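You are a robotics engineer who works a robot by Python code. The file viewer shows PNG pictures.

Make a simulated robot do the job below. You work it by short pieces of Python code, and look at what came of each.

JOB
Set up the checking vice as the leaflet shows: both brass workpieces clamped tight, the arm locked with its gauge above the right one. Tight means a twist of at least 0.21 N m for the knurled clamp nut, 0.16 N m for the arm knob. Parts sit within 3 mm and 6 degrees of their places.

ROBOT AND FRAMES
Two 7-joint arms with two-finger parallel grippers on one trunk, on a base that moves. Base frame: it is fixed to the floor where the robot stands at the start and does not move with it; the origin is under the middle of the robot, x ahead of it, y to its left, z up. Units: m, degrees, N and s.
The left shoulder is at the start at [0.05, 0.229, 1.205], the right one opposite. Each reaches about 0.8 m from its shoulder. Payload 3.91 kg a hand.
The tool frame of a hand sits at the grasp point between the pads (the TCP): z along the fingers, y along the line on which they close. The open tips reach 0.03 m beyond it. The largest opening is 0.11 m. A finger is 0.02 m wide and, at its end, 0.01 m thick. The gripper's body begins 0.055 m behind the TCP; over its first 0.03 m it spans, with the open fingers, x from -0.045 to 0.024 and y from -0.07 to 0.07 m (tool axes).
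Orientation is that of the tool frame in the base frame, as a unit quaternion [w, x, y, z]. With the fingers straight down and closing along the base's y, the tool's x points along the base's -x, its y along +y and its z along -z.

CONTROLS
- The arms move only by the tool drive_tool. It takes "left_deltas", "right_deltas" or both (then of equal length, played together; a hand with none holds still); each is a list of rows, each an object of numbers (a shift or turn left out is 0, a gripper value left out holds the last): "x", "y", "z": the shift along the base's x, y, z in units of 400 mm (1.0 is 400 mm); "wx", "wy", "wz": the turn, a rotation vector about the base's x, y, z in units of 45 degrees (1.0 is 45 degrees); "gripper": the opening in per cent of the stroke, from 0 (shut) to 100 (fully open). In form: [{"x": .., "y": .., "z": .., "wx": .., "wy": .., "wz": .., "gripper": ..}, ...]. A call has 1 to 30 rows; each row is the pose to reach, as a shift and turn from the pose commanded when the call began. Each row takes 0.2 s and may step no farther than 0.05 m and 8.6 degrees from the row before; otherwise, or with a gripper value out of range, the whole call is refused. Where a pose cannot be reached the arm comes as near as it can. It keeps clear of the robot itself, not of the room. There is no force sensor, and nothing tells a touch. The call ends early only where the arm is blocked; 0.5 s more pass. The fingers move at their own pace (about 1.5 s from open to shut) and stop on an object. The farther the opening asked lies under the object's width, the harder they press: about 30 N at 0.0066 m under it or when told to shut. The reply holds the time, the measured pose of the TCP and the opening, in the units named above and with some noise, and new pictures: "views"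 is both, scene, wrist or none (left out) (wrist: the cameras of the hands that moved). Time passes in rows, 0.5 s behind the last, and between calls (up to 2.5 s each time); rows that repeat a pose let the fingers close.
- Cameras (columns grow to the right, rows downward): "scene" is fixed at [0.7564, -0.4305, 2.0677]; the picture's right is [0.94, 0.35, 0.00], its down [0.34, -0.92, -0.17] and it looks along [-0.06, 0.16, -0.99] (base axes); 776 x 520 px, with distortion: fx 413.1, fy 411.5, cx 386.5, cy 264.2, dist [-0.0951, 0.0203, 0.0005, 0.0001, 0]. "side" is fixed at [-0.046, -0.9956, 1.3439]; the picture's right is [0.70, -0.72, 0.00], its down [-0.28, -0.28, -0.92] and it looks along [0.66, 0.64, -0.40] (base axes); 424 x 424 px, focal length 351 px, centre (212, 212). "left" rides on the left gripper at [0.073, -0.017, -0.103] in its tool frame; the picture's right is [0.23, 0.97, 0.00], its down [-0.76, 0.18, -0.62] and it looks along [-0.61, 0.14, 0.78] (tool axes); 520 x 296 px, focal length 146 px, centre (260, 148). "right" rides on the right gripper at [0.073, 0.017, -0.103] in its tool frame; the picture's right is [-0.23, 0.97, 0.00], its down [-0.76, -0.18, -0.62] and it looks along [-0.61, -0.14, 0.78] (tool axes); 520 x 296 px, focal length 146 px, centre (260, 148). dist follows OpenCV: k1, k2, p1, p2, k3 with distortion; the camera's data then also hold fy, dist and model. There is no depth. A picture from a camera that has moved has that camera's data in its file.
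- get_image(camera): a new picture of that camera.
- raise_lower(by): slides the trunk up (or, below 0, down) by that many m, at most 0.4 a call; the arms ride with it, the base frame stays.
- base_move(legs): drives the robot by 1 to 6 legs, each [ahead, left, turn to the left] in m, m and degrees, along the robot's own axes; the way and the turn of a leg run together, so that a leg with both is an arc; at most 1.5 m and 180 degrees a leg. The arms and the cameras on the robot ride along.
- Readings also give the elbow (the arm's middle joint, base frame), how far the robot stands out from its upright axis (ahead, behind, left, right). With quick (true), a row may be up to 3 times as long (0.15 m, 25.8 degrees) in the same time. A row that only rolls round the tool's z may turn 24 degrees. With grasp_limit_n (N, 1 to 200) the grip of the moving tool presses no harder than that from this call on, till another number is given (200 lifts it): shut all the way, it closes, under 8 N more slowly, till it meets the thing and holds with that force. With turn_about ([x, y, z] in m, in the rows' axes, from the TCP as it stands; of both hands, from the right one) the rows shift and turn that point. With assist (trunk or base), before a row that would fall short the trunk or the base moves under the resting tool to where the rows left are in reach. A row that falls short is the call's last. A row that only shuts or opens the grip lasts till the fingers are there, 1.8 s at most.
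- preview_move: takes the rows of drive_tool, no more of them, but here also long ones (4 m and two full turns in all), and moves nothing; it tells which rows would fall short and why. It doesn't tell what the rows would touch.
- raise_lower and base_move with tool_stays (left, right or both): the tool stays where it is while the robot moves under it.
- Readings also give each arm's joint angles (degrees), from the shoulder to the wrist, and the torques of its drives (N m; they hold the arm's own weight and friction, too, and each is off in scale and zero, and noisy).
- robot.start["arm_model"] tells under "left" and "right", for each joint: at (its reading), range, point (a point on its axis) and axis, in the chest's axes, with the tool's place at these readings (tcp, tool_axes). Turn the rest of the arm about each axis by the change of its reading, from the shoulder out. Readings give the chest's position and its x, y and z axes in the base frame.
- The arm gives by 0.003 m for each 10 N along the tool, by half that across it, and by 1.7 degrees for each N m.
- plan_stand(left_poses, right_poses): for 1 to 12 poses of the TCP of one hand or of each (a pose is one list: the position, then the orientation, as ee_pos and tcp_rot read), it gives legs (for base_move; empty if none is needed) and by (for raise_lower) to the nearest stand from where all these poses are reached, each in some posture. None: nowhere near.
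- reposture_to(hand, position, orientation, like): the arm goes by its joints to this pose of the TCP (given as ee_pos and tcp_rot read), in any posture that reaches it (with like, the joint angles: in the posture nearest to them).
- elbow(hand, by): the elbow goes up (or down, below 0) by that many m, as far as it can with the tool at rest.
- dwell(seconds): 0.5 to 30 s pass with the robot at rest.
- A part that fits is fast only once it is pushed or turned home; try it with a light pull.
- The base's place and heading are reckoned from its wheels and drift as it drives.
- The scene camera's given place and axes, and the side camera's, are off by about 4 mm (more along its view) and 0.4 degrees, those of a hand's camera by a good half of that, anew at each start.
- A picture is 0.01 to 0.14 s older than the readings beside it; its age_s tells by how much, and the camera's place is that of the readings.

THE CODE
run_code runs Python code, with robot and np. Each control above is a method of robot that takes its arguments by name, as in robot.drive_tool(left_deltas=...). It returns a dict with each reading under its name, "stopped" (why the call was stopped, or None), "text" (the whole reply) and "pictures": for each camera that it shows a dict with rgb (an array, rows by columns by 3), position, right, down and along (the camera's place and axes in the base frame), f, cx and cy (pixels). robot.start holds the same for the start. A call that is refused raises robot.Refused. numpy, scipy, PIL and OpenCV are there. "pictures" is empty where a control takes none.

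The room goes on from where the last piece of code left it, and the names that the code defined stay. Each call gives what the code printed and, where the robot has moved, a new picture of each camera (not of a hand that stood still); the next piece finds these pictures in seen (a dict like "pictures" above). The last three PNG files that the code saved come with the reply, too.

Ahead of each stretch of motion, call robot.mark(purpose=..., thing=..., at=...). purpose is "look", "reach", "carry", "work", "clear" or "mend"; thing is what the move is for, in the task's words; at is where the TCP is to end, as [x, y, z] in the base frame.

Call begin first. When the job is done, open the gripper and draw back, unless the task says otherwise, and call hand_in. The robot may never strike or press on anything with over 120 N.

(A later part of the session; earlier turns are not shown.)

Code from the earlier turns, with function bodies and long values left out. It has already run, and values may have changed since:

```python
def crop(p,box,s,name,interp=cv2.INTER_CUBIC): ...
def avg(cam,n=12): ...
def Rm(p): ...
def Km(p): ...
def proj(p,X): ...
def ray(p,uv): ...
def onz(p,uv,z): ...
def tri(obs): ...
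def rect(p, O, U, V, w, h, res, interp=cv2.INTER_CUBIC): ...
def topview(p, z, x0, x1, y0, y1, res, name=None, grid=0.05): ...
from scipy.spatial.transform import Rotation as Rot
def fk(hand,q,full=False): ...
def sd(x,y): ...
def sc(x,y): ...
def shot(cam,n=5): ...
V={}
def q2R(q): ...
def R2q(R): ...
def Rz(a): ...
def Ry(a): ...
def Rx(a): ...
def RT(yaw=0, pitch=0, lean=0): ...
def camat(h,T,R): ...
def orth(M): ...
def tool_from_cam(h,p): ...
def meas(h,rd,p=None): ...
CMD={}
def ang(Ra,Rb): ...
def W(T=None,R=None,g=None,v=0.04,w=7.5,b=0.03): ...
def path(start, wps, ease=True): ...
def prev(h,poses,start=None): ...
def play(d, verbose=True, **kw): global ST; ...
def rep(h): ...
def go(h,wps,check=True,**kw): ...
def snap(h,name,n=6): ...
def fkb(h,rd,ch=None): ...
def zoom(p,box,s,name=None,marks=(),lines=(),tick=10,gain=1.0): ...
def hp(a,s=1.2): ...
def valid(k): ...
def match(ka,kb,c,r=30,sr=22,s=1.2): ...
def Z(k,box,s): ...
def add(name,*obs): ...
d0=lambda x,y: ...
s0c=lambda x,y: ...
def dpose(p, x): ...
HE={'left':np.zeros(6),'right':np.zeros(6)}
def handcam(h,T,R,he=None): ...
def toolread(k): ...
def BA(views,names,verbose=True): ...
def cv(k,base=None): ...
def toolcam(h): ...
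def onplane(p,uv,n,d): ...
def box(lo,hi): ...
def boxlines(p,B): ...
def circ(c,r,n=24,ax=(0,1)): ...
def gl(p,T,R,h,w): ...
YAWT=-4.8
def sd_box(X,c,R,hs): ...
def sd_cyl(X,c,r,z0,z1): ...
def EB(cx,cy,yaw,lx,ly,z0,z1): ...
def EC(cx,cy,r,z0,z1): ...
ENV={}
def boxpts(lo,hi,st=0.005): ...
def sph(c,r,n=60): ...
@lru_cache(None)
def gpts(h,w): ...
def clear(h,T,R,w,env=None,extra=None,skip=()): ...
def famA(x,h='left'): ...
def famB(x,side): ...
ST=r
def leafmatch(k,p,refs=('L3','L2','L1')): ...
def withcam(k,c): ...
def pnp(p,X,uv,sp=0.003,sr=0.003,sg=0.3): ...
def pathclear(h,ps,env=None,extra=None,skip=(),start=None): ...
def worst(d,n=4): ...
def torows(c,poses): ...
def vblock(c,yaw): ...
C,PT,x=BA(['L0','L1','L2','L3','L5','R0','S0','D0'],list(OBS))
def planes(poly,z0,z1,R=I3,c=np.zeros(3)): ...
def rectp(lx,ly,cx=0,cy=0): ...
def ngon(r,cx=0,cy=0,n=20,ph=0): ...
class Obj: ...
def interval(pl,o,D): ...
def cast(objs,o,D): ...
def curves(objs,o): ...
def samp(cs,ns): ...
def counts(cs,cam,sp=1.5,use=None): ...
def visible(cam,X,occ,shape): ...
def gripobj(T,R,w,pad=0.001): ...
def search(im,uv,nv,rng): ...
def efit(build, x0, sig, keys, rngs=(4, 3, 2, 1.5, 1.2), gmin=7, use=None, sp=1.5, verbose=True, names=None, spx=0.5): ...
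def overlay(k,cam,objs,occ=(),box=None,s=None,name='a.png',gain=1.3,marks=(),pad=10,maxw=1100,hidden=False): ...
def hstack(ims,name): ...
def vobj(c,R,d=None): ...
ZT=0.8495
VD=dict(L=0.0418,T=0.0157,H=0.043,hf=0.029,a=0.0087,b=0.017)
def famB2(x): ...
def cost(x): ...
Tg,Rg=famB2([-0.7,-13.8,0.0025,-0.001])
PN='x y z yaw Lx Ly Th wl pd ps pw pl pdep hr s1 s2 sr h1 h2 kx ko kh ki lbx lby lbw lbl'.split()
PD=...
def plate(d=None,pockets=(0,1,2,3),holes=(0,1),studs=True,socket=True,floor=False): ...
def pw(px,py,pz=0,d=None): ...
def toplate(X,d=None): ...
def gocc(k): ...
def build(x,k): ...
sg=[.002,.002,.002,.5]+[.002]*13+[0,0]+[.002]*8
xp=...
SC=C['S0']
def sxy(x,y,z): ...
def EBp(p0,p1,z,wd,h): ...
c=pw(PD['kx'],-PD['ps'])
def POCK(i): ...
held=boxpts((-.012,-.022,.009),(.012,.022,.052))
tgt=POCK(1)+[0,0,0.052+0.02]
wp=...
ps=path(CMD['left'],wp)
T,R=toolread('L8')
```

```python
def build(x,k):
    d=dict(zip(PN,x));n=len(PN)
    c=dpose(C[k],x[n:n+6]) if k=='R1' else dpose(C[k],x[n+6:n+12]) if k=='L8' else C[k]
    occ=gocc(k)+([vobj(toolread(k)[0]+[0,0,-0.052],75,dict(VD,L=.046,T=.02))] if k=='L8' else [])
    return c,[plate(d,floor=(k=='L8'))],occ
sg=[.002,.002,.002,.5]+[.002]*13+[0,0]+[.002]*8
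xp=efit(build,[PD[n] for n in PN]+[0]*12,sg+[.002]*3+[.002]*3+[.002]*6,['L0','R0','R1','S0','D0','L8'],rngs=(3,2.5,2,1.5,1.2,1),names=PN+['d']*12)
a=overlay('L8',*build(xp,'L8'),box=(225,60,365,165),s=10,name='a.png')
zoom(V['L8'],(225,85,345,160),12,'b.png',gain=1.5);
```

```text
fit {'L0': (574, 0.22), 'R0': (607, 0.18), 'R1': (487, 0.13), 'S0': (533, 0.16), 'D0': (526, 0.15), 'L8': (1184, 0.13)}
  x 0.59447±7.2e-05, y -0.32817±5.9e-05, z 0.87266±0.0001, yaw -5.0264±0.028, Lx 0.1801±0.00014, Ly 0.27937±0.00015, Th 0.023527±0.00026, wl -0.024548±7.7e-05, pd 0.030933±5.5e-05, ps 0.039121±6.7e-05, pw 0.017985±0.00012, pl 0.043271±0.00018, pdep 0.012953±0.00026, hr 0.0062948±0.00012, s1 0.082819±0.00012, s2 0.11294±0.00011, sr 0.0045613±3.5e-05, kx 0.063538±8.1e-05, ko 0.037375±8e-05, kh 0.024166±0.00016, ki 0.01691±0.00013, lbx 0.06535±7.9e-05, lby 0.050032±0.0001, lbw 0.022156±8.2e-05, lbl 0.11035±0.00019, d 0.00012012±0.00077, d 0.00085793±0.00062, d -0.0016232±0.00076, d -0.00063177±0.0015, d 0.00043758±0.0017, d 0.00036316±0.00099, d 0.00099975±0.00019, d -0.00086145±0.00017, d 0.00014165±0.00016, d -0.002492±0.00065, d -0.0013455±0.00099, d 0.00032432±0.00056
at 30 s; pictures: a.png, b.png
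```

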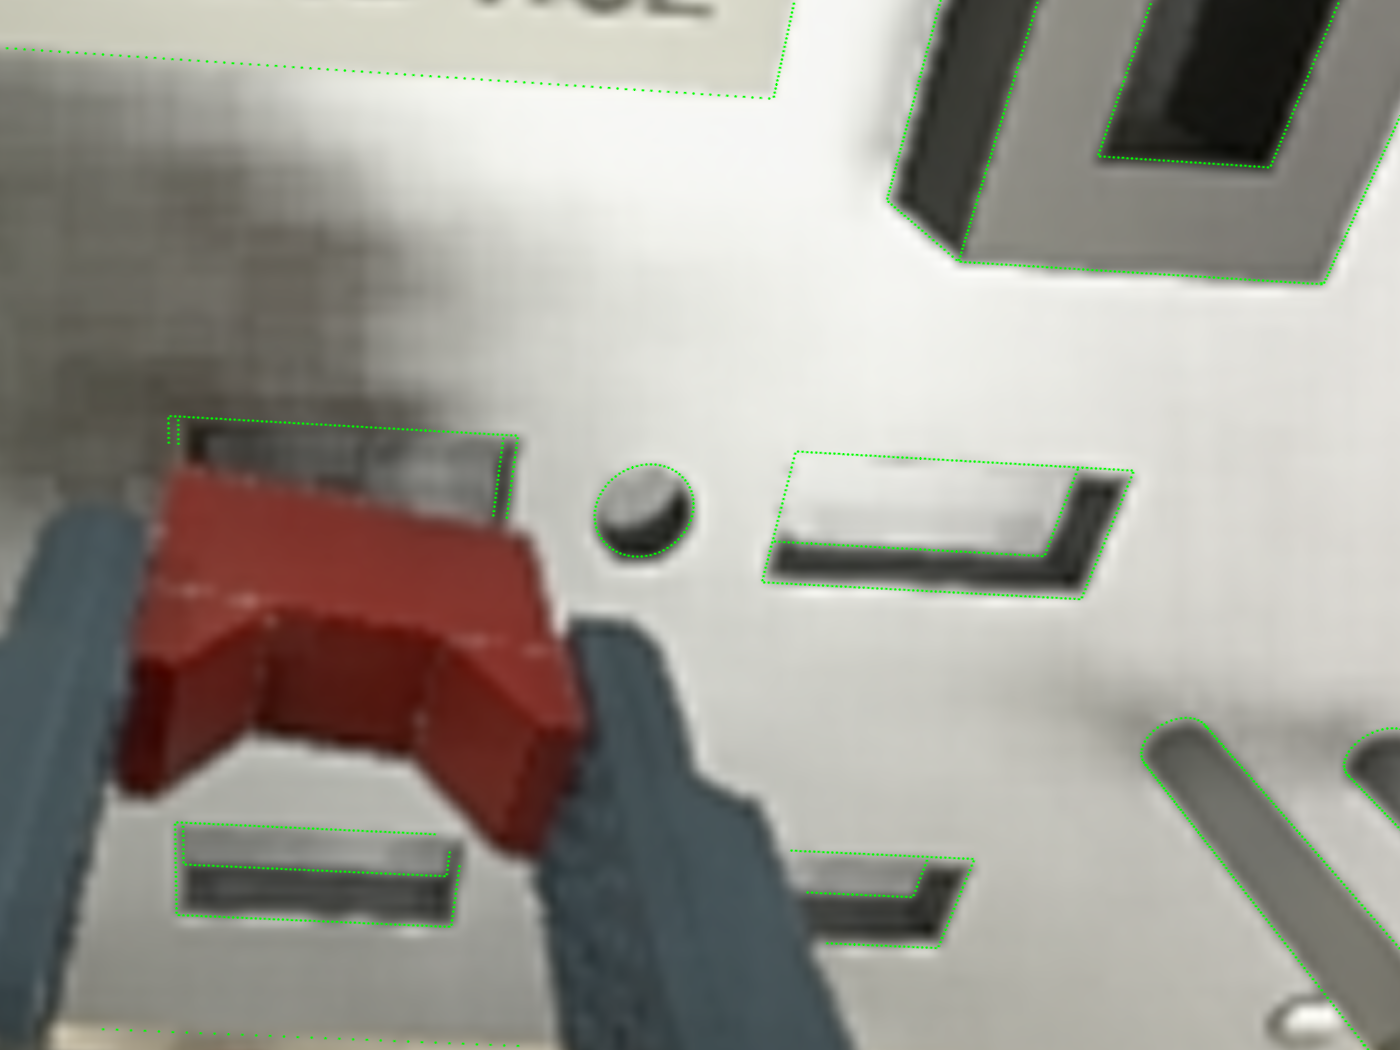

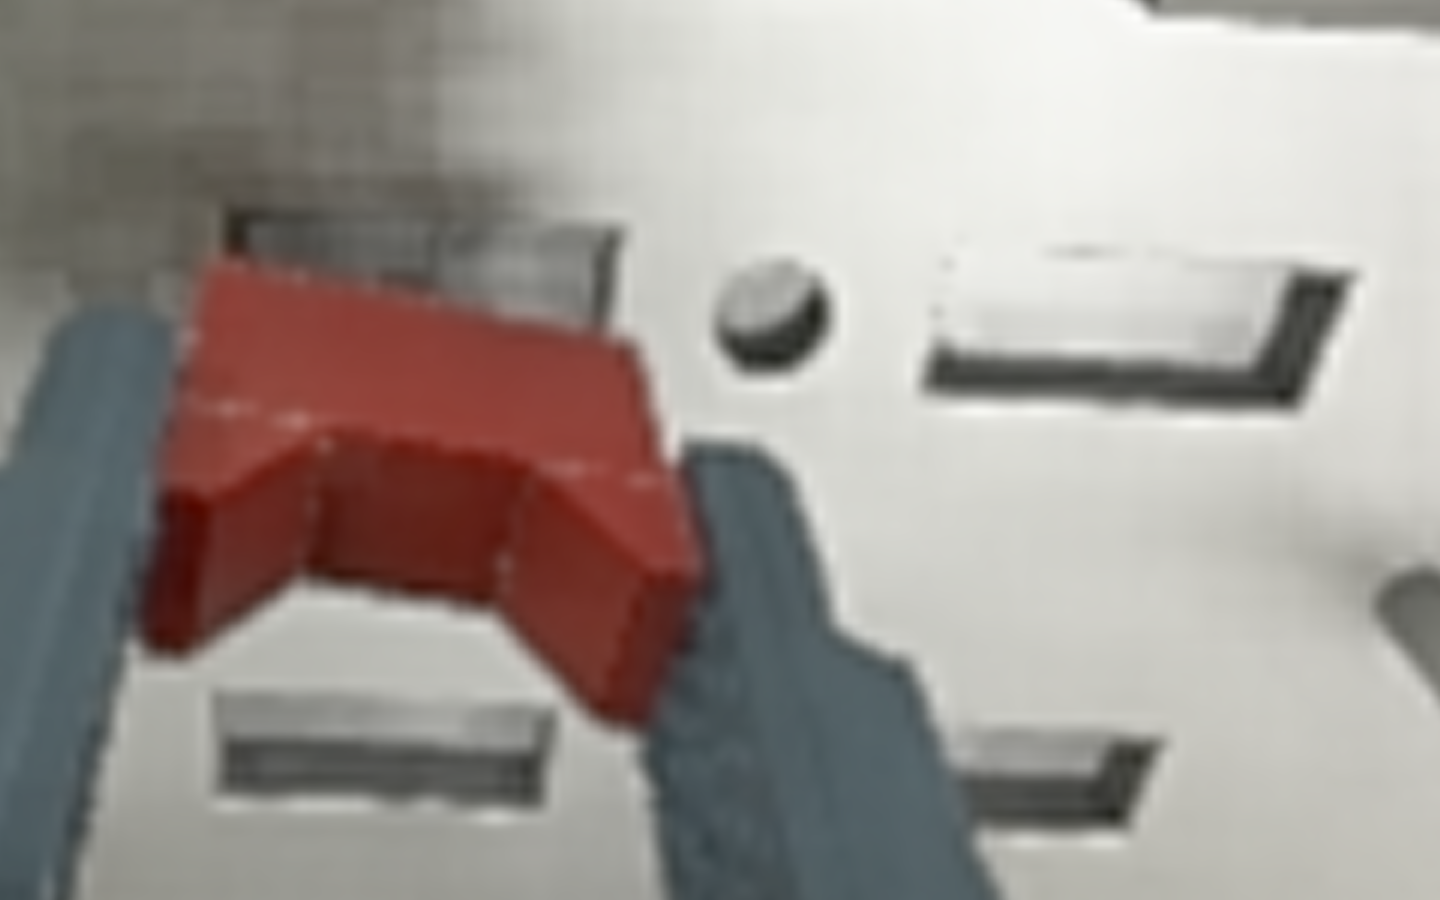

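```python
PD.update(dict(zip(PN,xp)));PD.update(Lx=0.18,Ly=0.2797,ps=0.039,pd=0.031,s1=0.0828,s2=0.1129,wl=-0.0246)
VD=dict(L=0.042,T=0.016,H=0.043,hf=0.029,a=0.0087,b=0.017)
PLACED={}
def RV3(v): return Rot.from_rotvec(v).as_matrix()
def sceneobjs(): 
    pk=[i for i in range(4) if 'V%d'%i not in PLACED];hl=[i for i in range(2) if 'pin%d'%i not in PLACED]
    return [plate(pockets=pk,holes=hl)]+list(PLACED.values())
def locate(k,mk=None,hp0=None,Rb=None,hs=None,rngs=(3,2.5,2,1.5,1.2,1),objs=None,sp=.002,occ=(),use=None,verbose=True):
    h=V[k]['cam'];T,R=toolread(k);w=V[k]['g'];so=sceneobjs() if objs is None else objs
    def tool(x): return T+x[:3],RV3(x[3:6])@R
    def b(x,_):
        Tt,Rt=tool(x);o=list(so)
        if mk: o=o+[mk(Tt+Rt@x[6:9],Rt@RV3(x[9:12])@Rb)]
        return handcam(h,Tt,Rt),o,[gripobj(Tt,Rt,w,0.0006)]+list(occ)
    x0=np.r_[np.zeros(6),hp0 if mk else np.zeros(3),np.zeros(3)];sg=[sp]*3+[.003]*3+(list(hs) if mk else [0]*6)
    x=efit(b,x0,sg,[k],rngs=rngs,verbose=False,use=use);Tt,Rt=tool(x);C[k]=handcam(h,Tt,Rt)
    res_=dict(k=k,h=h,T=Tt,R=Rt,Tr=T,Rr=R,hp=x[6:9],hR=RV3(x[9:12])@Rb if mk else None,b=b,x=x)
    if verbose:
        print(k,'n',len(efit.D[k][1]),'vision-read mm',np.round(x[:3]*1e3,2),'deg',np.round(np.degrees(x[3:6]),2),'| vision-cmd mm',np.round((Tt-V[k]['Tc'])*1e3,2),'deg',np.round(np.degrees(Rot.from_matrix(Rt@V[k]['Rc'].T).as_rotvec()),2))
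        if mk: print('   held mm',np.round(x[6:9]*1e3,2),'±',np.round(efit.sd[6:9]*1e3,2),'deg',np.round(np.degrees(x[9:12]),2),'±',np.round(np.degrees(efit.sd[9:12]),2),' in plate',np.round(toplate(Tt+Rt@x[6:9])*1e3,2))
    return res_
def show(L,box=None,s=None,name='a.png',gain=1.3,**kw): return overlay(L['k'],*L['b'](L['x'],0),box=box,s=s,name=name,gain=gain,**kw)
RBV=np.array([[0,1,0],[1,0,0],[0,0,-1.]]).T
L8=locate('L8',vobj,[0.001,0,0.052],RBV,[.003,.001,.002,.01,.04,.01])
show(L8,(225,85,345,160),11)
def aim(L,Xo,Ro):  # tool pose that puts the held thing at Xo,Ro
    R=Ro@L['hR'].T;return Xo-R@L['hp'],R
Ta,Ra=aim(L8,POCK(1),Rz(PD['yaw']-90));print(Ta,np.degrees(Rot.from_matrix(Ra@CMD['left'][1].T).as_rotvec()))
```

```text
L8 n 1243 vision-read mm [ 1.13 -1.01  0.04] deg [-0.18 -0.07  0.03] | vision-cmd mm [ 1.01 -0.38 -0.47] deg [-0.41 -0.44 -0.03]
   held mm [-2.52 -0.2  54.82] ± [0.37 0.27 0.75] deg [ 0.58 -0.55 -0.86] ± [0.37 0.36 0.37]  in plate [ 5.32 38.73 16.75]
[ 0.6063 -0.2897  0.9275] [-0.6663 -0.4438  9.1144]
at 30 s; pictures: a.png
```

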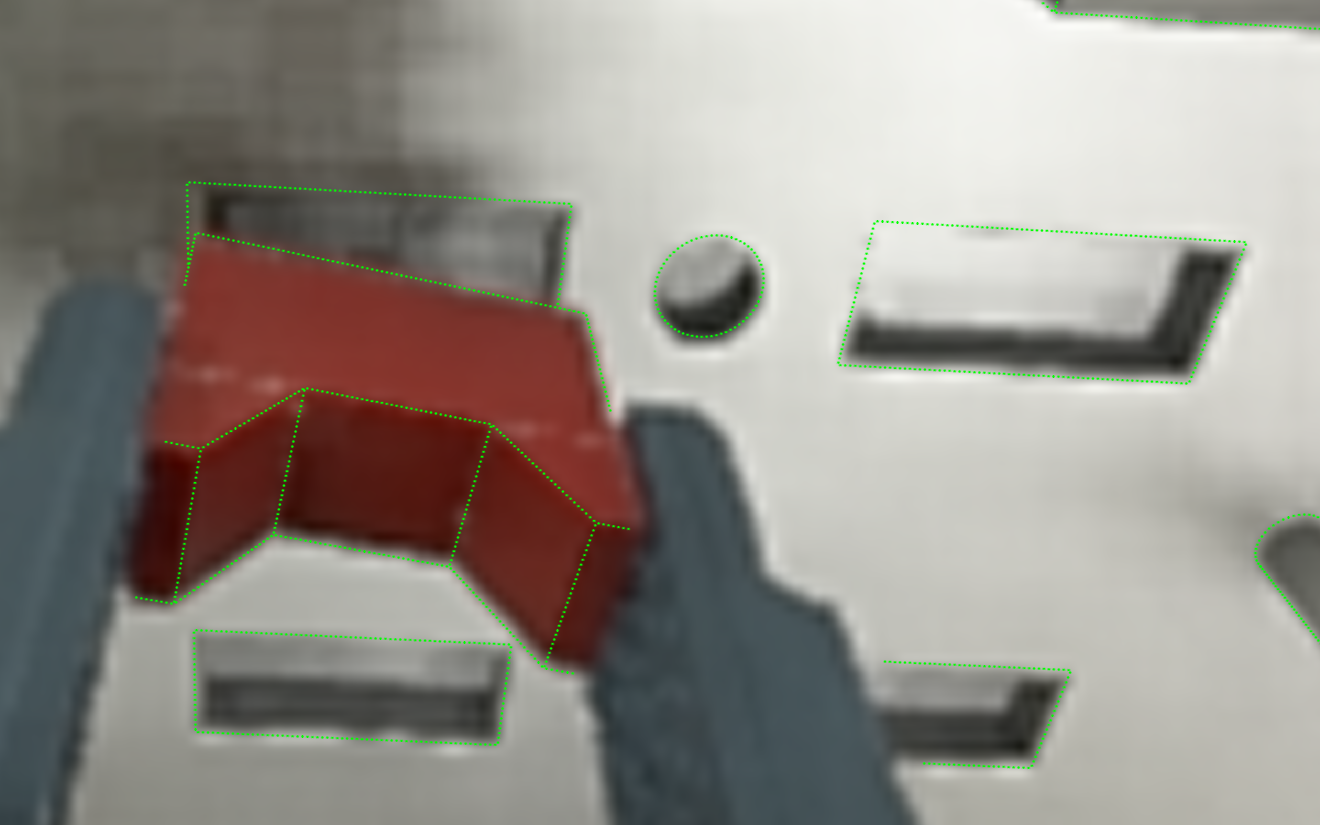

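```python
def gripobj(T,R,w,pad=0.001,ipad=None):
    ipad=pad if ipad is None else ipad
    g=Obj(T,R);g.prism(rectp(0.048+pad*2,0.11+pad*2),-0.12,-0.055+pad,e='')
    for s in(-1,1):
        for th,z1 in((0.010,0.03),(0.015,0.002)):
            a,b=w/2-ipad,w/2+th+pad;g.prism(rectp(0.02+pad*2,b-a,0,s*(a+b)/2),-0.06,z1+pad,e='')
    return g
snap('side','D8',8);C['D8']=C['D0']
T8,R8=L8['T'],L8['R'];T6,R6=toolread('L6')
def build(x,k):
    d=dict(zip(('L','T','H','hf','a','b'),x[:6]));hb=vobj(T8+R8@x[6:9],R8@RV3(x[9:12])@RBV,d);r1=vobj([x[12],x[13],ZT],x[14],d);r4=vobj([x[15],x[16],ZT+x[18]],x[17],d)
    if k=='L8': return C[k],[hb,r1],[gripobj(T8,R8,0.042,0.0005,-0.001),plate()]
    if k=='D8': return C[k],[hb,r1],[gripobj(T8,R8,0.042,0.0005,-0.001),plate()]
    if k=='L6': o=Obj([PT['plBR'][0],PT['plBR'][1],0],YAWT).prism(rectp(0.082,0.25,-0.04,0.124),ZT,0.929,e='');return C[k],[r4],[o]
    if k in('L3','L5'): return C[k],[r4],[]
    return C[k],[r1],[]
ZT=0.8488
xv=efit(build,[.042,.016,.043,.029,.0087,.017,-.002,0,.0535,0,0,0,.5381,-.5183,-12.7,.9597,-.153,-8.6,0],[.0003,.001,.001,.001,.001,.001,.002,.001,.002,.005,.03,.01,.002,.002,3,.002,.002,3,.001],['L8','D8','L6','L3','L5','R0'],rngs=(2,1.5,1.2,1,1),sp=1,names='L T H hf a b hx hy hz rx ry rz x1 y1 w1 x4 y4 w4 z4'.split())
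hstack([overlay('L8',*build(xv,'L8'),box=(230,95,295,155),name=None,s=10),overlay('D8',*build(xv,'D8'),box=(180,195,255,285),name=None,s=8)],'a.png')
```

```text
fit {'L8': (499, 0.21), 'D8': (173, 0.35), 'L6': (162, 0.18), 'L3': (129, 0.25), 'L5': (101, 0.22), 'R0': (97, 0.15)}
  L 0.041877±0.00011, T 0.015241±9.5e-05, H 0.04436±0.00016, hf 0.030288±0.00015, a 0.0087237±8.8e-05, b 0.016656±9e-05, hx -0.001576±0.00019, hy -0.00040222±0.00015, hz 0.053193±0.00033, rx 0.0042746±0.0037, ry -0.032597±0.0046, rz -0.02214±0.0049, x1 0.53808±9.5e-05, y1 -0.51908±0.00014, w1 -13.303±0.38, x4 0.95893±7.1e-05, y4 -0.15274±9.1e-05, w4 -8.32±0.28, z4 -0.00024872±0.00025
at 30 s; pictures: a.png
```

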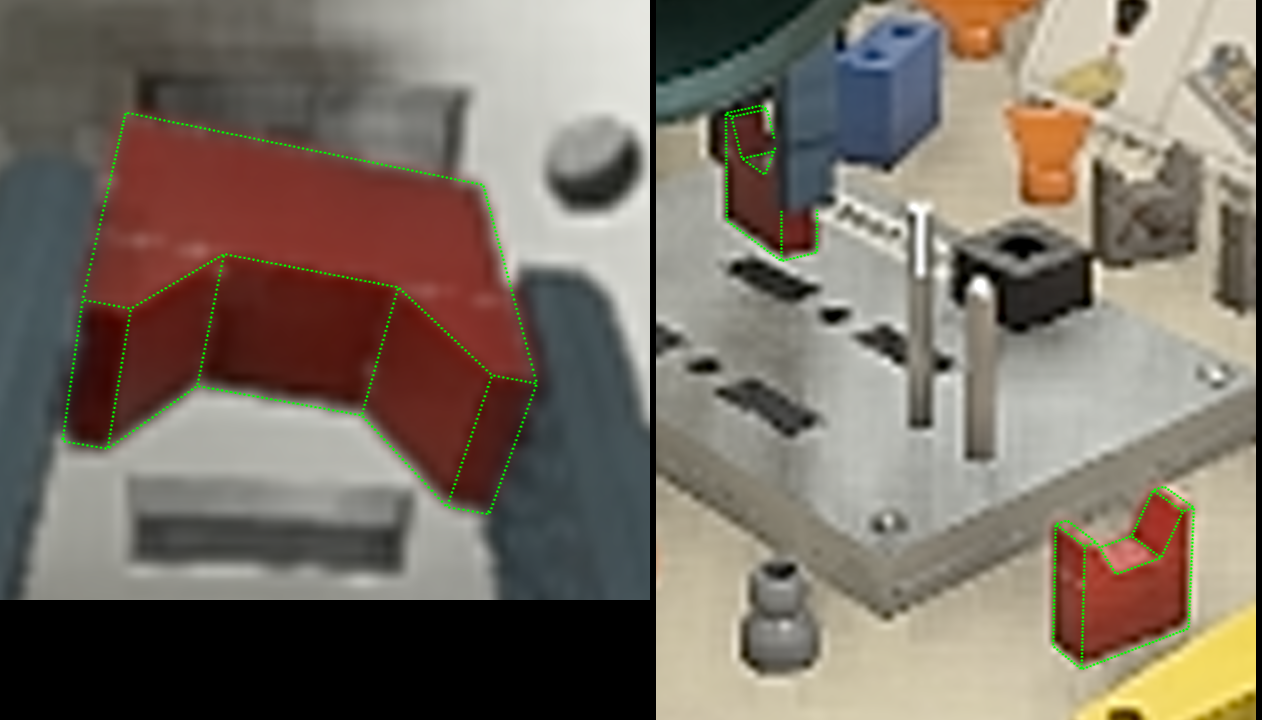

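```python
VD=dict(L=0.0419,T=0.0153,H=0.0442,hf=0.0302,a=0.0087,b=0.0167)
L8['hp']=xv[6:9].copy();L8['hR']=RV3(xv[9:12]*[0,0.7,0.7])@RBV
def cmdfor(L,Xo,Ro,kb=1.0,kr=0.5):
    Ta,Ra=aim(L,Xo,Ro);k=L['k']
    dT=L['T']-V[k]['Tc'];dR=Rot.from_matrix(L['R']@V[k]['Rc'].T).as_rotvec()
    return Ta-kb*dT,RV3(-kr*dR)@Ra
RoV=Rz(PD['yaw']-90)
Tc,Rc=cmdfor(L8,POCK(1)+[0,0,0.003],RoV)
go('left',[W(Tc+[0,0,0.005],Rc,v=0.008,w=5),W(Tc,v=0.004)])
def locate(k,mk=None,hp0=None,Rb=None,hs=None,rngs=(3,2.5,2,1.5,1.2,1),objs=None,sp=.002,occ=(),use=None,verbose=True,ipad=-0.001,side=None):
    h=V[k]['cam'];T,R=toolread(k);w=V[k]['g'];so=sceneobjs() if objs is None else objs
    def tool(x): return T+x[:3],RV3(x[3:6])@R
    def b(x,kk):
        Tt,Rt=tool(x);o=[mk(Tt+Rt@x[6:9],Rt@RV3(x[9:12])@Rb)] if mk else []
        g=[gripobj(Tt,Rt,w,0.0006,ipad if mk else 0.0006)]+list(occ)
        if side and kk==side: return C['D0'],o,g+list(so)
        return handcam(h,Tt,Rt),list(so)+o,g
    x0=np.r_[np.zeros(6),hp0 if mk else np.zeros(3),np.zeros(3)];sg=[sp]*3+[.003]*3+(list(hs) if mk else [0]*6)
    x=efit(b,x0,sg,[k]+([side] if side else []),rngs=rngs,verbose=False,use=use);Tt,Rt=tool(x);C[k]=handcam(h,Tt,Rt)
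    res_=dict(k=k,h=h,T=Tt,R=Rt,Tr=T,Rr=R,hp=x[6:9],hR=RV3(x[9:12])@Rb if mk else None,b=b,x=x)
    if verbose:
        print(k,'n',len(efit.D[k][1]),'vision-read mm',np.round(x[:3]*1e3,2),'deg',np.round(np.degrees(x[3:6]),2),'| vision-cmd mm',np.round((Tt-V[k]['Tc'])*1e3,2),'deg',np.round(np.degrees(Rot.from_matrix(Rt@V[k]['Rc'].T).as_rotvec()),2))
        if mk:
            Ro=Rz(PD['yaw']).T@Rt@res_['hR']
            print('   held mm',np.round(x[6:9]*1e3,2),'±',np.round(efit.sd[6:9]*1e3,2),'deg',np.round(np.degrees(x[9:12]),2),'±',np.round(np.degrees(efit.sd[9:12]),2),'\n   in plate mm',np.round(toplate(Tt+Rt@x[6:9])*1e3,2),'yaw %.2f'%np.degrees(np.arctan2(Ro[1,0],Ro[0,0])),'up-tilt deg',np.round(np.degrees(Ro[:2,2]),2))
    return res_
snap('left','L9');snap('side','D9')
L9=locate('L9',vobj,L8['hp'],L8['hR'],[.001,.001,.0005,.01,.02,.01],side='D9');print('target',toplate(POCK(1))*1e3)
show(L9,(225,85,345,160),9);
```

```text
left t 30.8 pos [ 0.6037 -0.2881  0.9303] err mm [0.1 1.9 1. ] rot err [ 0.09 -0.07 -0.41] grip 0.0416
   q [92.1, 33.5, -110.4, 129.8, -102.3, 74.7, 100.2] tau [10.25, -0.67, 4.98, 1.81, -0.16, -0.11, -0.06] elbow [0.6623, -0.0063, 1.2028] chest [0.2879, -0.3396, 1.204]
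L9 n 1188 vision-read mm [ 0.28 -1.84  0.67] deg [-0.16 -0.02  0.04] | vision-cmd mm [0.41 0.01 1.62] deg [-0.07 -0.11 -0.42]
   held mm [-1.39 -0.53 53.23] ± [0.21 0.22 0.29] deg [ 0.36 -0.09 -0.83] ± [0.32 0.32 0.33] 
   in plate mm [ 5.85 39.58  5.06] yaw -89.57 up-tilt deg [ 0.2  -0.47]
target [ 6.4 39.   0. ]
at 31 s; pictures: scene, left, side, a.png
```

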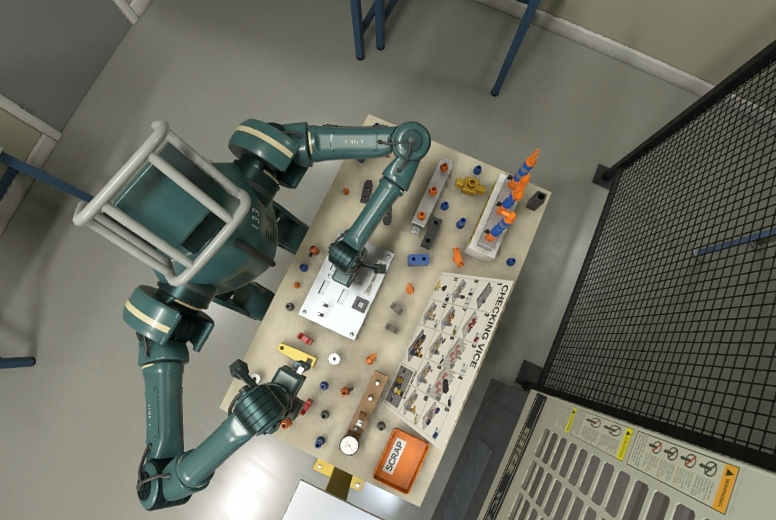

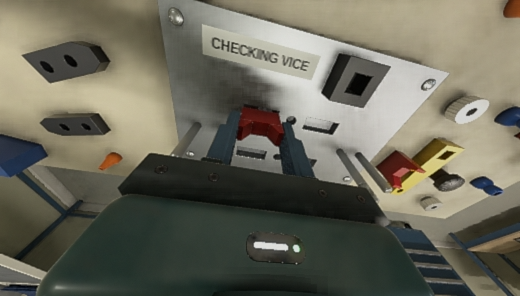

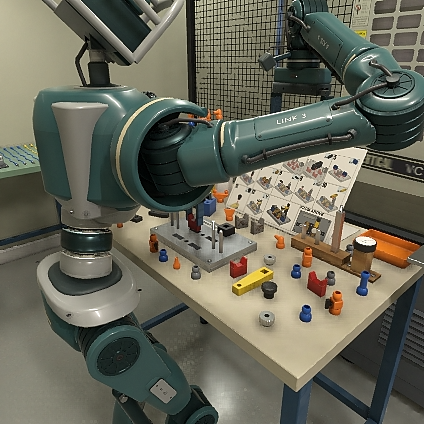

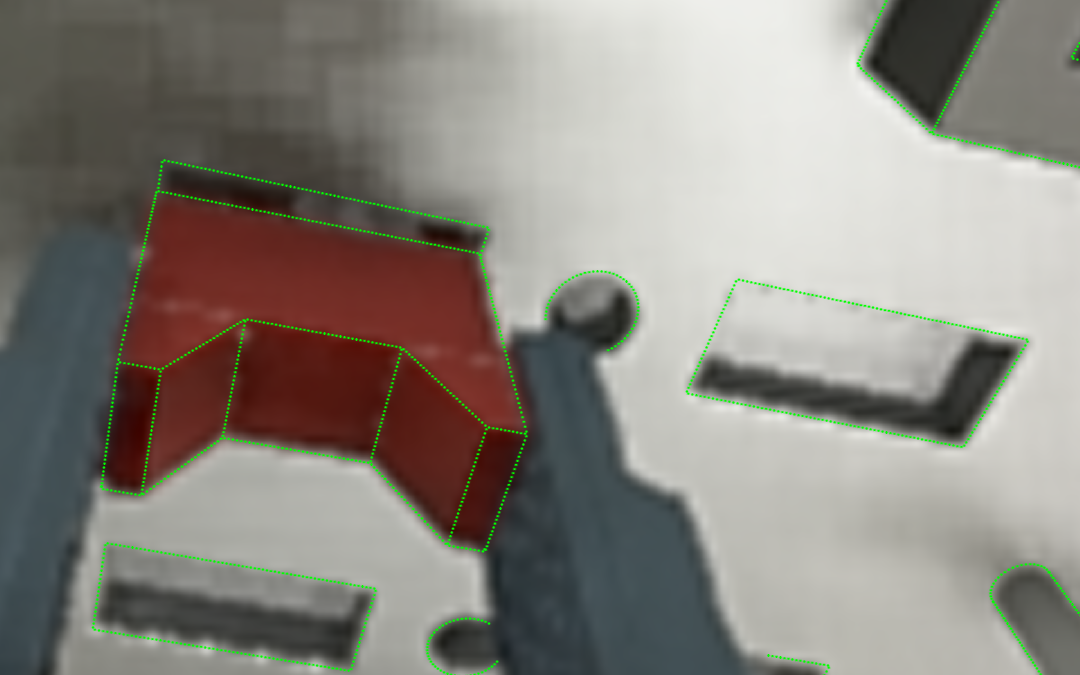

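```python
def zerr(h): return ST[h+'_ee_pos'][2]-CMD[h][0][2]
def insert(L,Xo,Ro,d1,d2,thr=0.0022,v1=0.003,v2=0.004):
    # Xo: place of the held thing's origin at the rim; enter by d1, then on to d2
    h=L['h'];z0=zerr(h);Tc,Rc=cmdfor(L,Xo,Ro)
    top=np.array([Tc[0],Tc[1],min(CMD[h][0][2],Tc[2]+0.002)])
    go(h,[W(top,Rc,v=0.003,w=2,b=0),W(Tc-[0,0,d1],v=v1)],check=False)
    if zerr(h)-z0>thr: print('NOT ENTERED, short by',zerr(h)-z0);return False
    if d2: go(h,[W(Tc-[0,0,d2],v=v2)],check=False);print('short by',zerr(h)-z0)
    return True
robot.mark(purpose="work",thing="press red V-block into the left rear pocket",at=[float(v) for v in POCK(1)+[0,0,0.04]])
insert(L9,POCK(1),RoV,0.005,0.0155)
snap('left','L10');snap('side','D10')
L10=locate('L10',vobj,L9['hp'],L9['hR'],[.001,.001,.001,.01,.02,.01],side='D10')
show(L10,(225,85,345,160),8);
```

```text
left t 32.3 pos [ 0.6043 -0.289   0.9196] err mm [0.4 1.1 0.3] rot err [0.27 0.16 0.12] grip 0.0413
   q [91.1, 33.3, -112.2, 129.0, -104.4, 72.8, 100.1] tau [11.12, -0.89, 5.11, 1.11, -0.47, 0.03, 0.05] elbow [0.6603, -0.0079, 1.2027] chest [0.2873, -0.3388, 1.2049]
left t 33.4 pos [ 0.6038 -0.2886  0.9115] err mm [-0.1  1.5  2.7] rot err [ 0.01 -0.4   0.  ] grip 0.0413
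   q [90.0, 32.9, -112.8, 128.7, -106.5, 72.5, 100.7] tau [8.66, -2.34, 3.63, 1.68, -0.31, -0.8, -0.05] elbow [0.6616, -0.0083, 1.1962] chest [0.2871, -0.3383, 1.205]
short by 0.0017574273381033567
L10 n 1166 vision-read mm [ 0.9  -1.9   0.63] deg [-0.18 -0.04  0.07] | vision-cmd mm [ 0.78 -0.36  3.34] deg [-0.09 -0.47  0.01]
   held mm [-1.92 -0.47 53.48] ± [0.41 0.29 0.36] deg [-0.12 -0.06  0.32] ± [0.41 0.62 0.36] 
   in plate mm [  6.67  38.59 -14.04] yaw -90.11 up-tilt deg [-0.35  0.13]
at 33 s; pictures: scene, left, side, a.png
```

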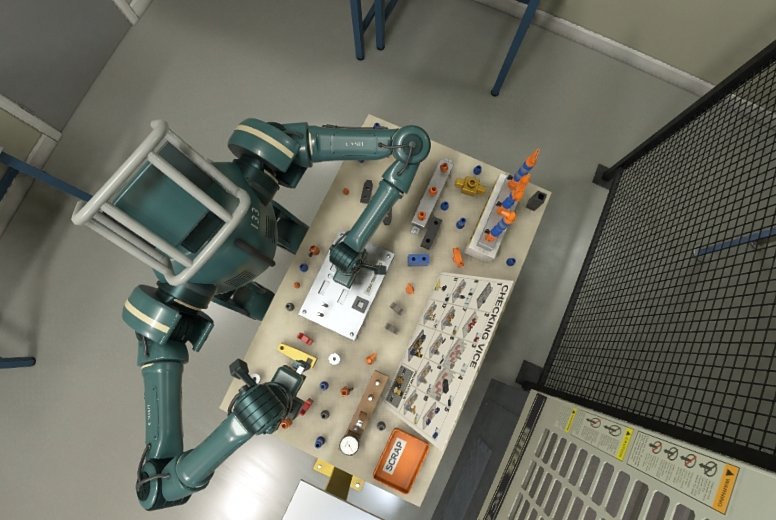

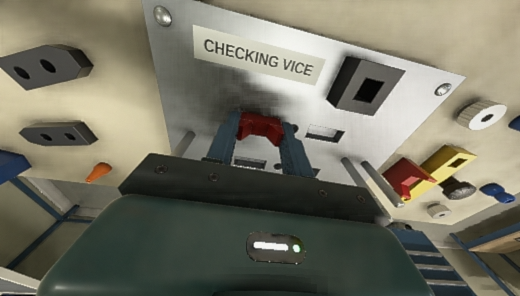

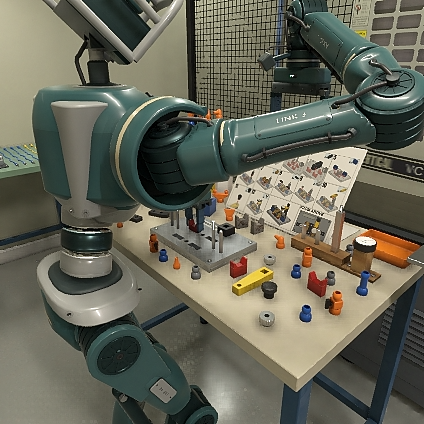

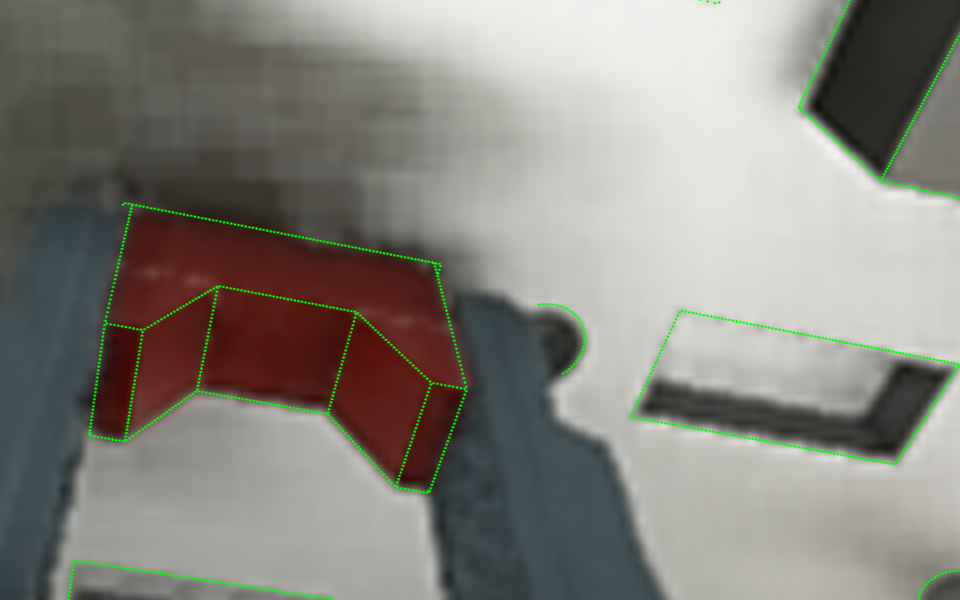

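```python
PD['pdep']=0.014
def putV(i):
    PLACED['V%d'%i]=vobj(POCK(i)-[0,0,0.014],PD['yaw']+90);c=POCK(i);ENV['V%d'%i]=EB(c[0],c[1],PD['yaw']+90,0.042,0.016,PD['z'],PD['z']+0.0302)
putV(1)
def fitpart(mk,c0,yaw0,keys,sp=0.004,sy=8,rngs=(3,2,1.5,1.2,1),z=None,occ=(),name='a.png',use=None,pad=6,s=None,gain=1.3):
    z=ZT if z is None else z
    def b(x,k): return C[k],[mk(np.array([x[0],x[1],z]),x[2])],gocc(k)+list(occ)
    x=efit(b,[c0[0],c0[1],yaw0],[sp,sp,sy],keys,rngs=rngs,sp=1,names=['x','y','yaw'],use=use)
    if name: hstack([overlay(k,*b(x,k),name=None,pad=pad,s=s,maxw=1400/max(len(keys),3),gain=gain) for k in keys if k in efit.D],name)
    return np.array([x[0],x[1],z]),x[2]
c3,y3=fitpart(vobj,[0.563,0.106],100,['L0','S0','D0'])
def hb(lx,ly,z0,z1,cx=0,cy=0): return boxpts((cx-lx/2,cy-ly/2,z0),(cx+lx/2,cy+ly/2,z1))
T0=CMD['left'][0].copy();G3=c3+[0,0,0.052];R3_=RT(y3+90)
wp=[W(T0+[0,0,0.06],v=0.025,b=0.02),W([0.60,-0.24,1.015],v=0.04,g=54),W([0.57,0.06,1.0],R3_,v=0.047,b=0.05),W(G3+[0,0,0.05],v=0.03,b=0.015),W(G3,v=0.016)]
st=[T0,CMD['left'][1],52];ps=[tuple(st)]+path(st,wp);ps+=[(G3,R3_,28.)]
print(len(ps),pathclear('left',ps[:-1],skip=('table','plate','V1','R3'),start=st),prev('left',ps))
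```

```text
fit {'L0': (147, 0.33), 'S0': (75, 0.21), 'D0': (72, 0.22)}
  x 0.56324±0.0001, y 0.1146±0.00025, yaw 97.436±0.36
20 [('studL0', 6.6, 0), ('studL1', 26.1, 4), ('socket', 34.8, 0), ('brassA', 35.1, 18), ('cupFL', 36.2, 17)] left hand would fall short: row 8, 9, 10, 11, 12, 13, 14 (row 8: joint 4 at its end (1 is at the shoulder); short by 0.033 m and 2.0 degrees; another posture of the arm reaches the last pose; with assist the robot looks for a place from which the rows are in reach)
at 33 s; pictures: scene, side, a.png
```

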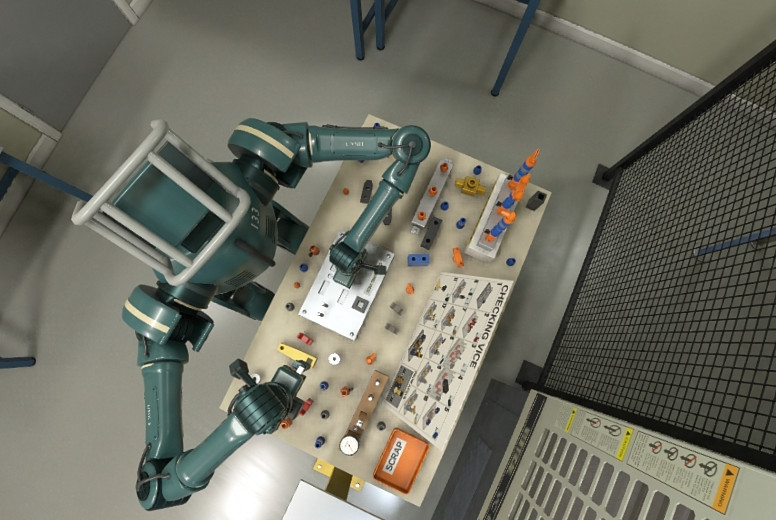

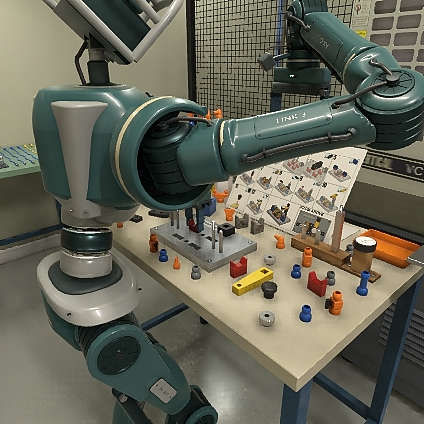

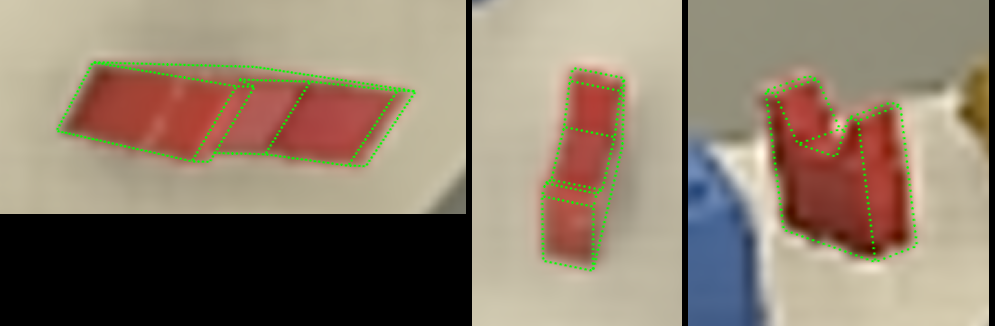

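```python
def release(h,g,wps,**kw):
    st=[CMD[h][0].copy(),CMD[h][1],g];ps=[tuple(st)]+path(st,wps)
    return play({h:ps},**kw)
T0=CMD['left'][0].copy()
robot.mark(purpose="clear",thing="red V-block in the left rear pocket",at=[float(v) for v in T0+[0,0,0.10]])
CMD['left'][0]=T0.copy()
release('left',52,[W(T0+[0,0,0.03],v=0.02),W(T0+[0.01,0,0.10],v=0.035,g=54)])
snap('left','L11');L11=locate('L11')
def odo_sync():
    for h in CMD: CMD[h]=[np.array(ST[h+'_ee_pos']),q2R(ST[h+'_tcp_rot']),CMD[h][2]]
robot.mark(purpose="reach",thing="red V-block (left one)",at=[float(v) for v in G3])
ST=robot.base_move(legs=[[-0.052,-0.004,3.5]]);print(ST['text']);odo_sync()
snap('left','L12');L12=locate('L12',sp=0.004,rngs=(5,3,2,1.5,1.2,1));snap('right','R2');R2=locate('R2',sp=0.004,rngs=(4,3,2,1.5,1.2,1))
show(L12,(60,0,460,190),3.5);
```

```text
left t 35.6 pos [ 0.6145 -0.2896  1.0092] err mm [0.6 0.5 0.4] rot err [-0.2  -0.05 -0.  ] grip 0.0586
   q [101.3, 36.2, -102.5, 130.8, -88.3, 79.3, 95.8] tau [10.42, -1.82, 5.08, -0.01, -0.05, -0.04, -0.06] elbow [0.6532, 0.0053, 1.2525] chest [0.2875, -0.3387, 1.2046]
L11 n 877 vision-read mm [ 0.6  -1.18  0.5 ] deg [-0.23  0.05  0.08] | vision-cmd mm [ 1.18 -0.65  0.91] deg [-0.43 -0.02  0.01]
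clock: 36.8
left_ee_pos: [0.5578, -0.268, 1.0096]
left_tcp_rot: [0.006, 1.0, -0.026, 0.011]
left_grip_width: 0.0586
left_joint angles: [101.3, 36.1, -102.6, 130.7, -88.3, 79.3, 95.8]
left_joint torques: [10.35, -1.75, 5.03, 0.32, -0.14, -0.07, 0.01]
left_elbow: [0.5785, 0.027, 1.2516]
right_ee_pos: [0.5713, -0.582, 1.2297]
right_tcp_rot: [0.0, 0.046, 0.999, 0.0]
right_grip_width: 0.1099
right_joint angles: [110.3, 50.6, -72.0, 111.6, -63.4, 115.2, -110.8]
right_joint torques: [9.97, -1.89, 6.02, -1.95, -0.1, 0.15, -0.03]
right_elbow: [0.4373, -0.8152, 1.2858]
trunk travel left (down, up): [-0.425, 0.078]
robot x, y, heading: [0.2355, -0.3369, -5.3]
stands out: [0.412, 0.295, 0.459, 0.524]
chest position: [0.234, -0.3376, 1.2052]
chest axes: [[0.9957, -0.0928, 0.0004], [0.0928, 0.9957, 0.0], [-0.0004, 0.0, 1.0]]
L12 n 934 vision-read mm [ 0.15 -1.26  0.09] deg [-0.21 -0.2   0.03] | vision-cmd mm [ 0.15 -1.26  0.09] deg [-0.1  -0.28 -0.07]
R2 n 606 vision-read mm [ 2.08  1.04 -0.43] deg [-0.08  0.14  0.08] | vision-cmd mm [ 2.08  1.04 -0.43] deg [-0.06  0.16  0.08]
at 37 s; pictures: scene, right, left, side, a.png
```

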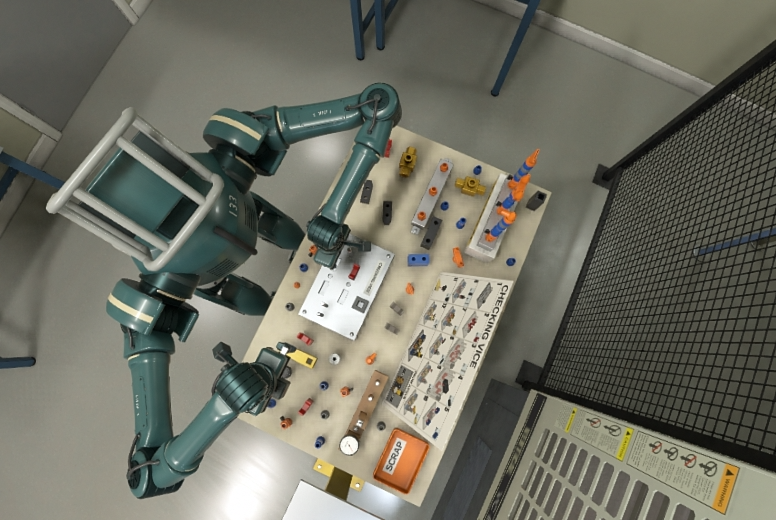

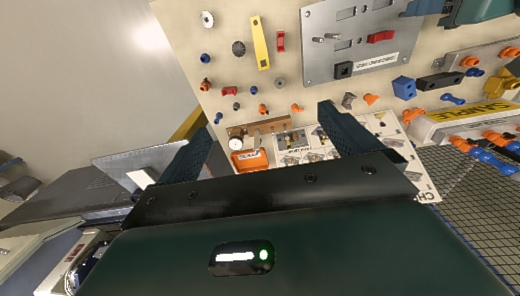

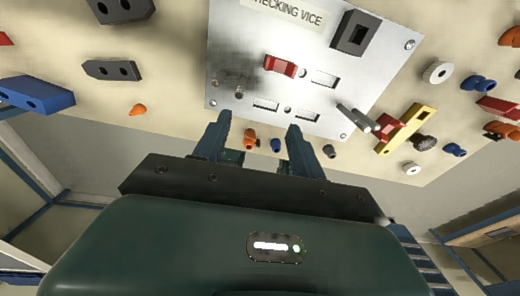

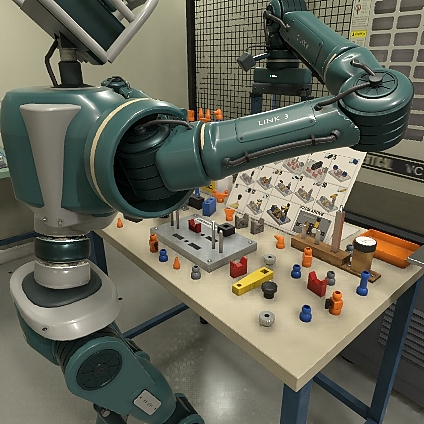

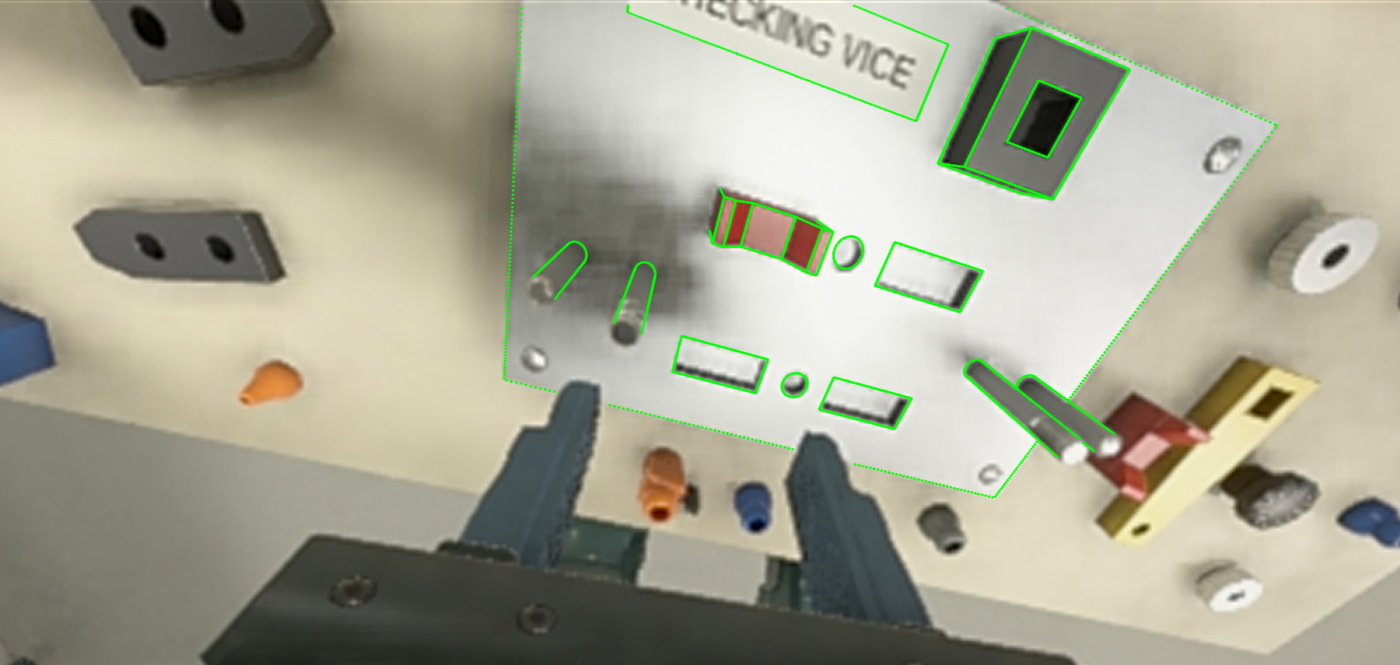

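```python
def grasp(h,wps,gclose,skip=(),**kw):
    ps=path(CMD[h],wps);pc=pathclear(h,ps,skip=('table',)+tuple(skip));t=prev(h,ps);print(len(ps),pc,t)
    if 'every row' not in t or pc[0][1]<1.0: print('NOT MOVED');return None
    ps+=[(ps[-1][0],ps[-1][1],gclose)]
    return play({h:ps},**kw)
def carry(h,wps,held,w,skip=(),minc=1.0,**kw):
    ps=path(CMD[h],wps);g=w/0.0011
    pc=pathclear(h,[(a,b,g) for a,b,_ in ps],extra=held,skip=('table',)+tuple(skip),start=[CMD[h][0],CMD[h][1],g]);t=prev(h,ps);print(len(ps),pc,t)
    if 'every row' not in t or pc[0][1]<minc: print('NOT MOVED');return None
    return play({h:ps},**kw)
G3=c3+[0,0.001,0.051]
r=grasp('left',[W([0.56,-0.15,1.012],v=0.047),W([0.563,0.09,0.985],R3_,v=0.047,b=0.04),W(G3+[0,0,0.035],v=0.03,b=0.012),W(G3,v=0.014)],28,skip=('R3',))
snap('left','L13');L13=locate('L13',vobj,[0,0,0.052],RBV,[.003,.001,.0006,.005,.01,.02],objs=[],sp=1e-6)
show(L13,(215,85,315,165),8);
```

```text
14 [('studL0', 23.9, 0), ('brassA', 35.1, 13), ('cupFL', 35.7, 12), ('studL1', 41.2, 0), ('blueB', 51.7, 11)] every row is in reach
left t 40.7 pos [0.5622 0.1167 0.9011] err mm [-1.   1.1  1.3] rot err [ 0.   0.  -0.1] grip 0.0413
   q [98.4, 101.6, -119.6, 114.6, -100.8, 71.4, 27.8] tau [3.4, -2.15, 5.52, 1.4, -0.08, -0.06, -0.02] elbow [0.2914, 0.195, 1.1872] chest [0.2345, -0.3365, 1.2063]
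L13 n 163 vision-read mm [-0.  0.  0.] deg [-0.  0.  0.] | vision-cmd mm [-1.04  1.1   1.3 ] deg [ 0.02 -0.03 -0.16]
   held mm [-0.16 -0.2  51.82] ± [0.22 0.16 0.39] deg [-0.07 -0.99 -0.15] ± [0.22 0.26 0.34] 
   in plate mm [-71.29 440.52 -23.38] yaw -77.55 up-tilt deg [0.92 0.26]
at 41 s; pictures: scene, left, side, a.png
```

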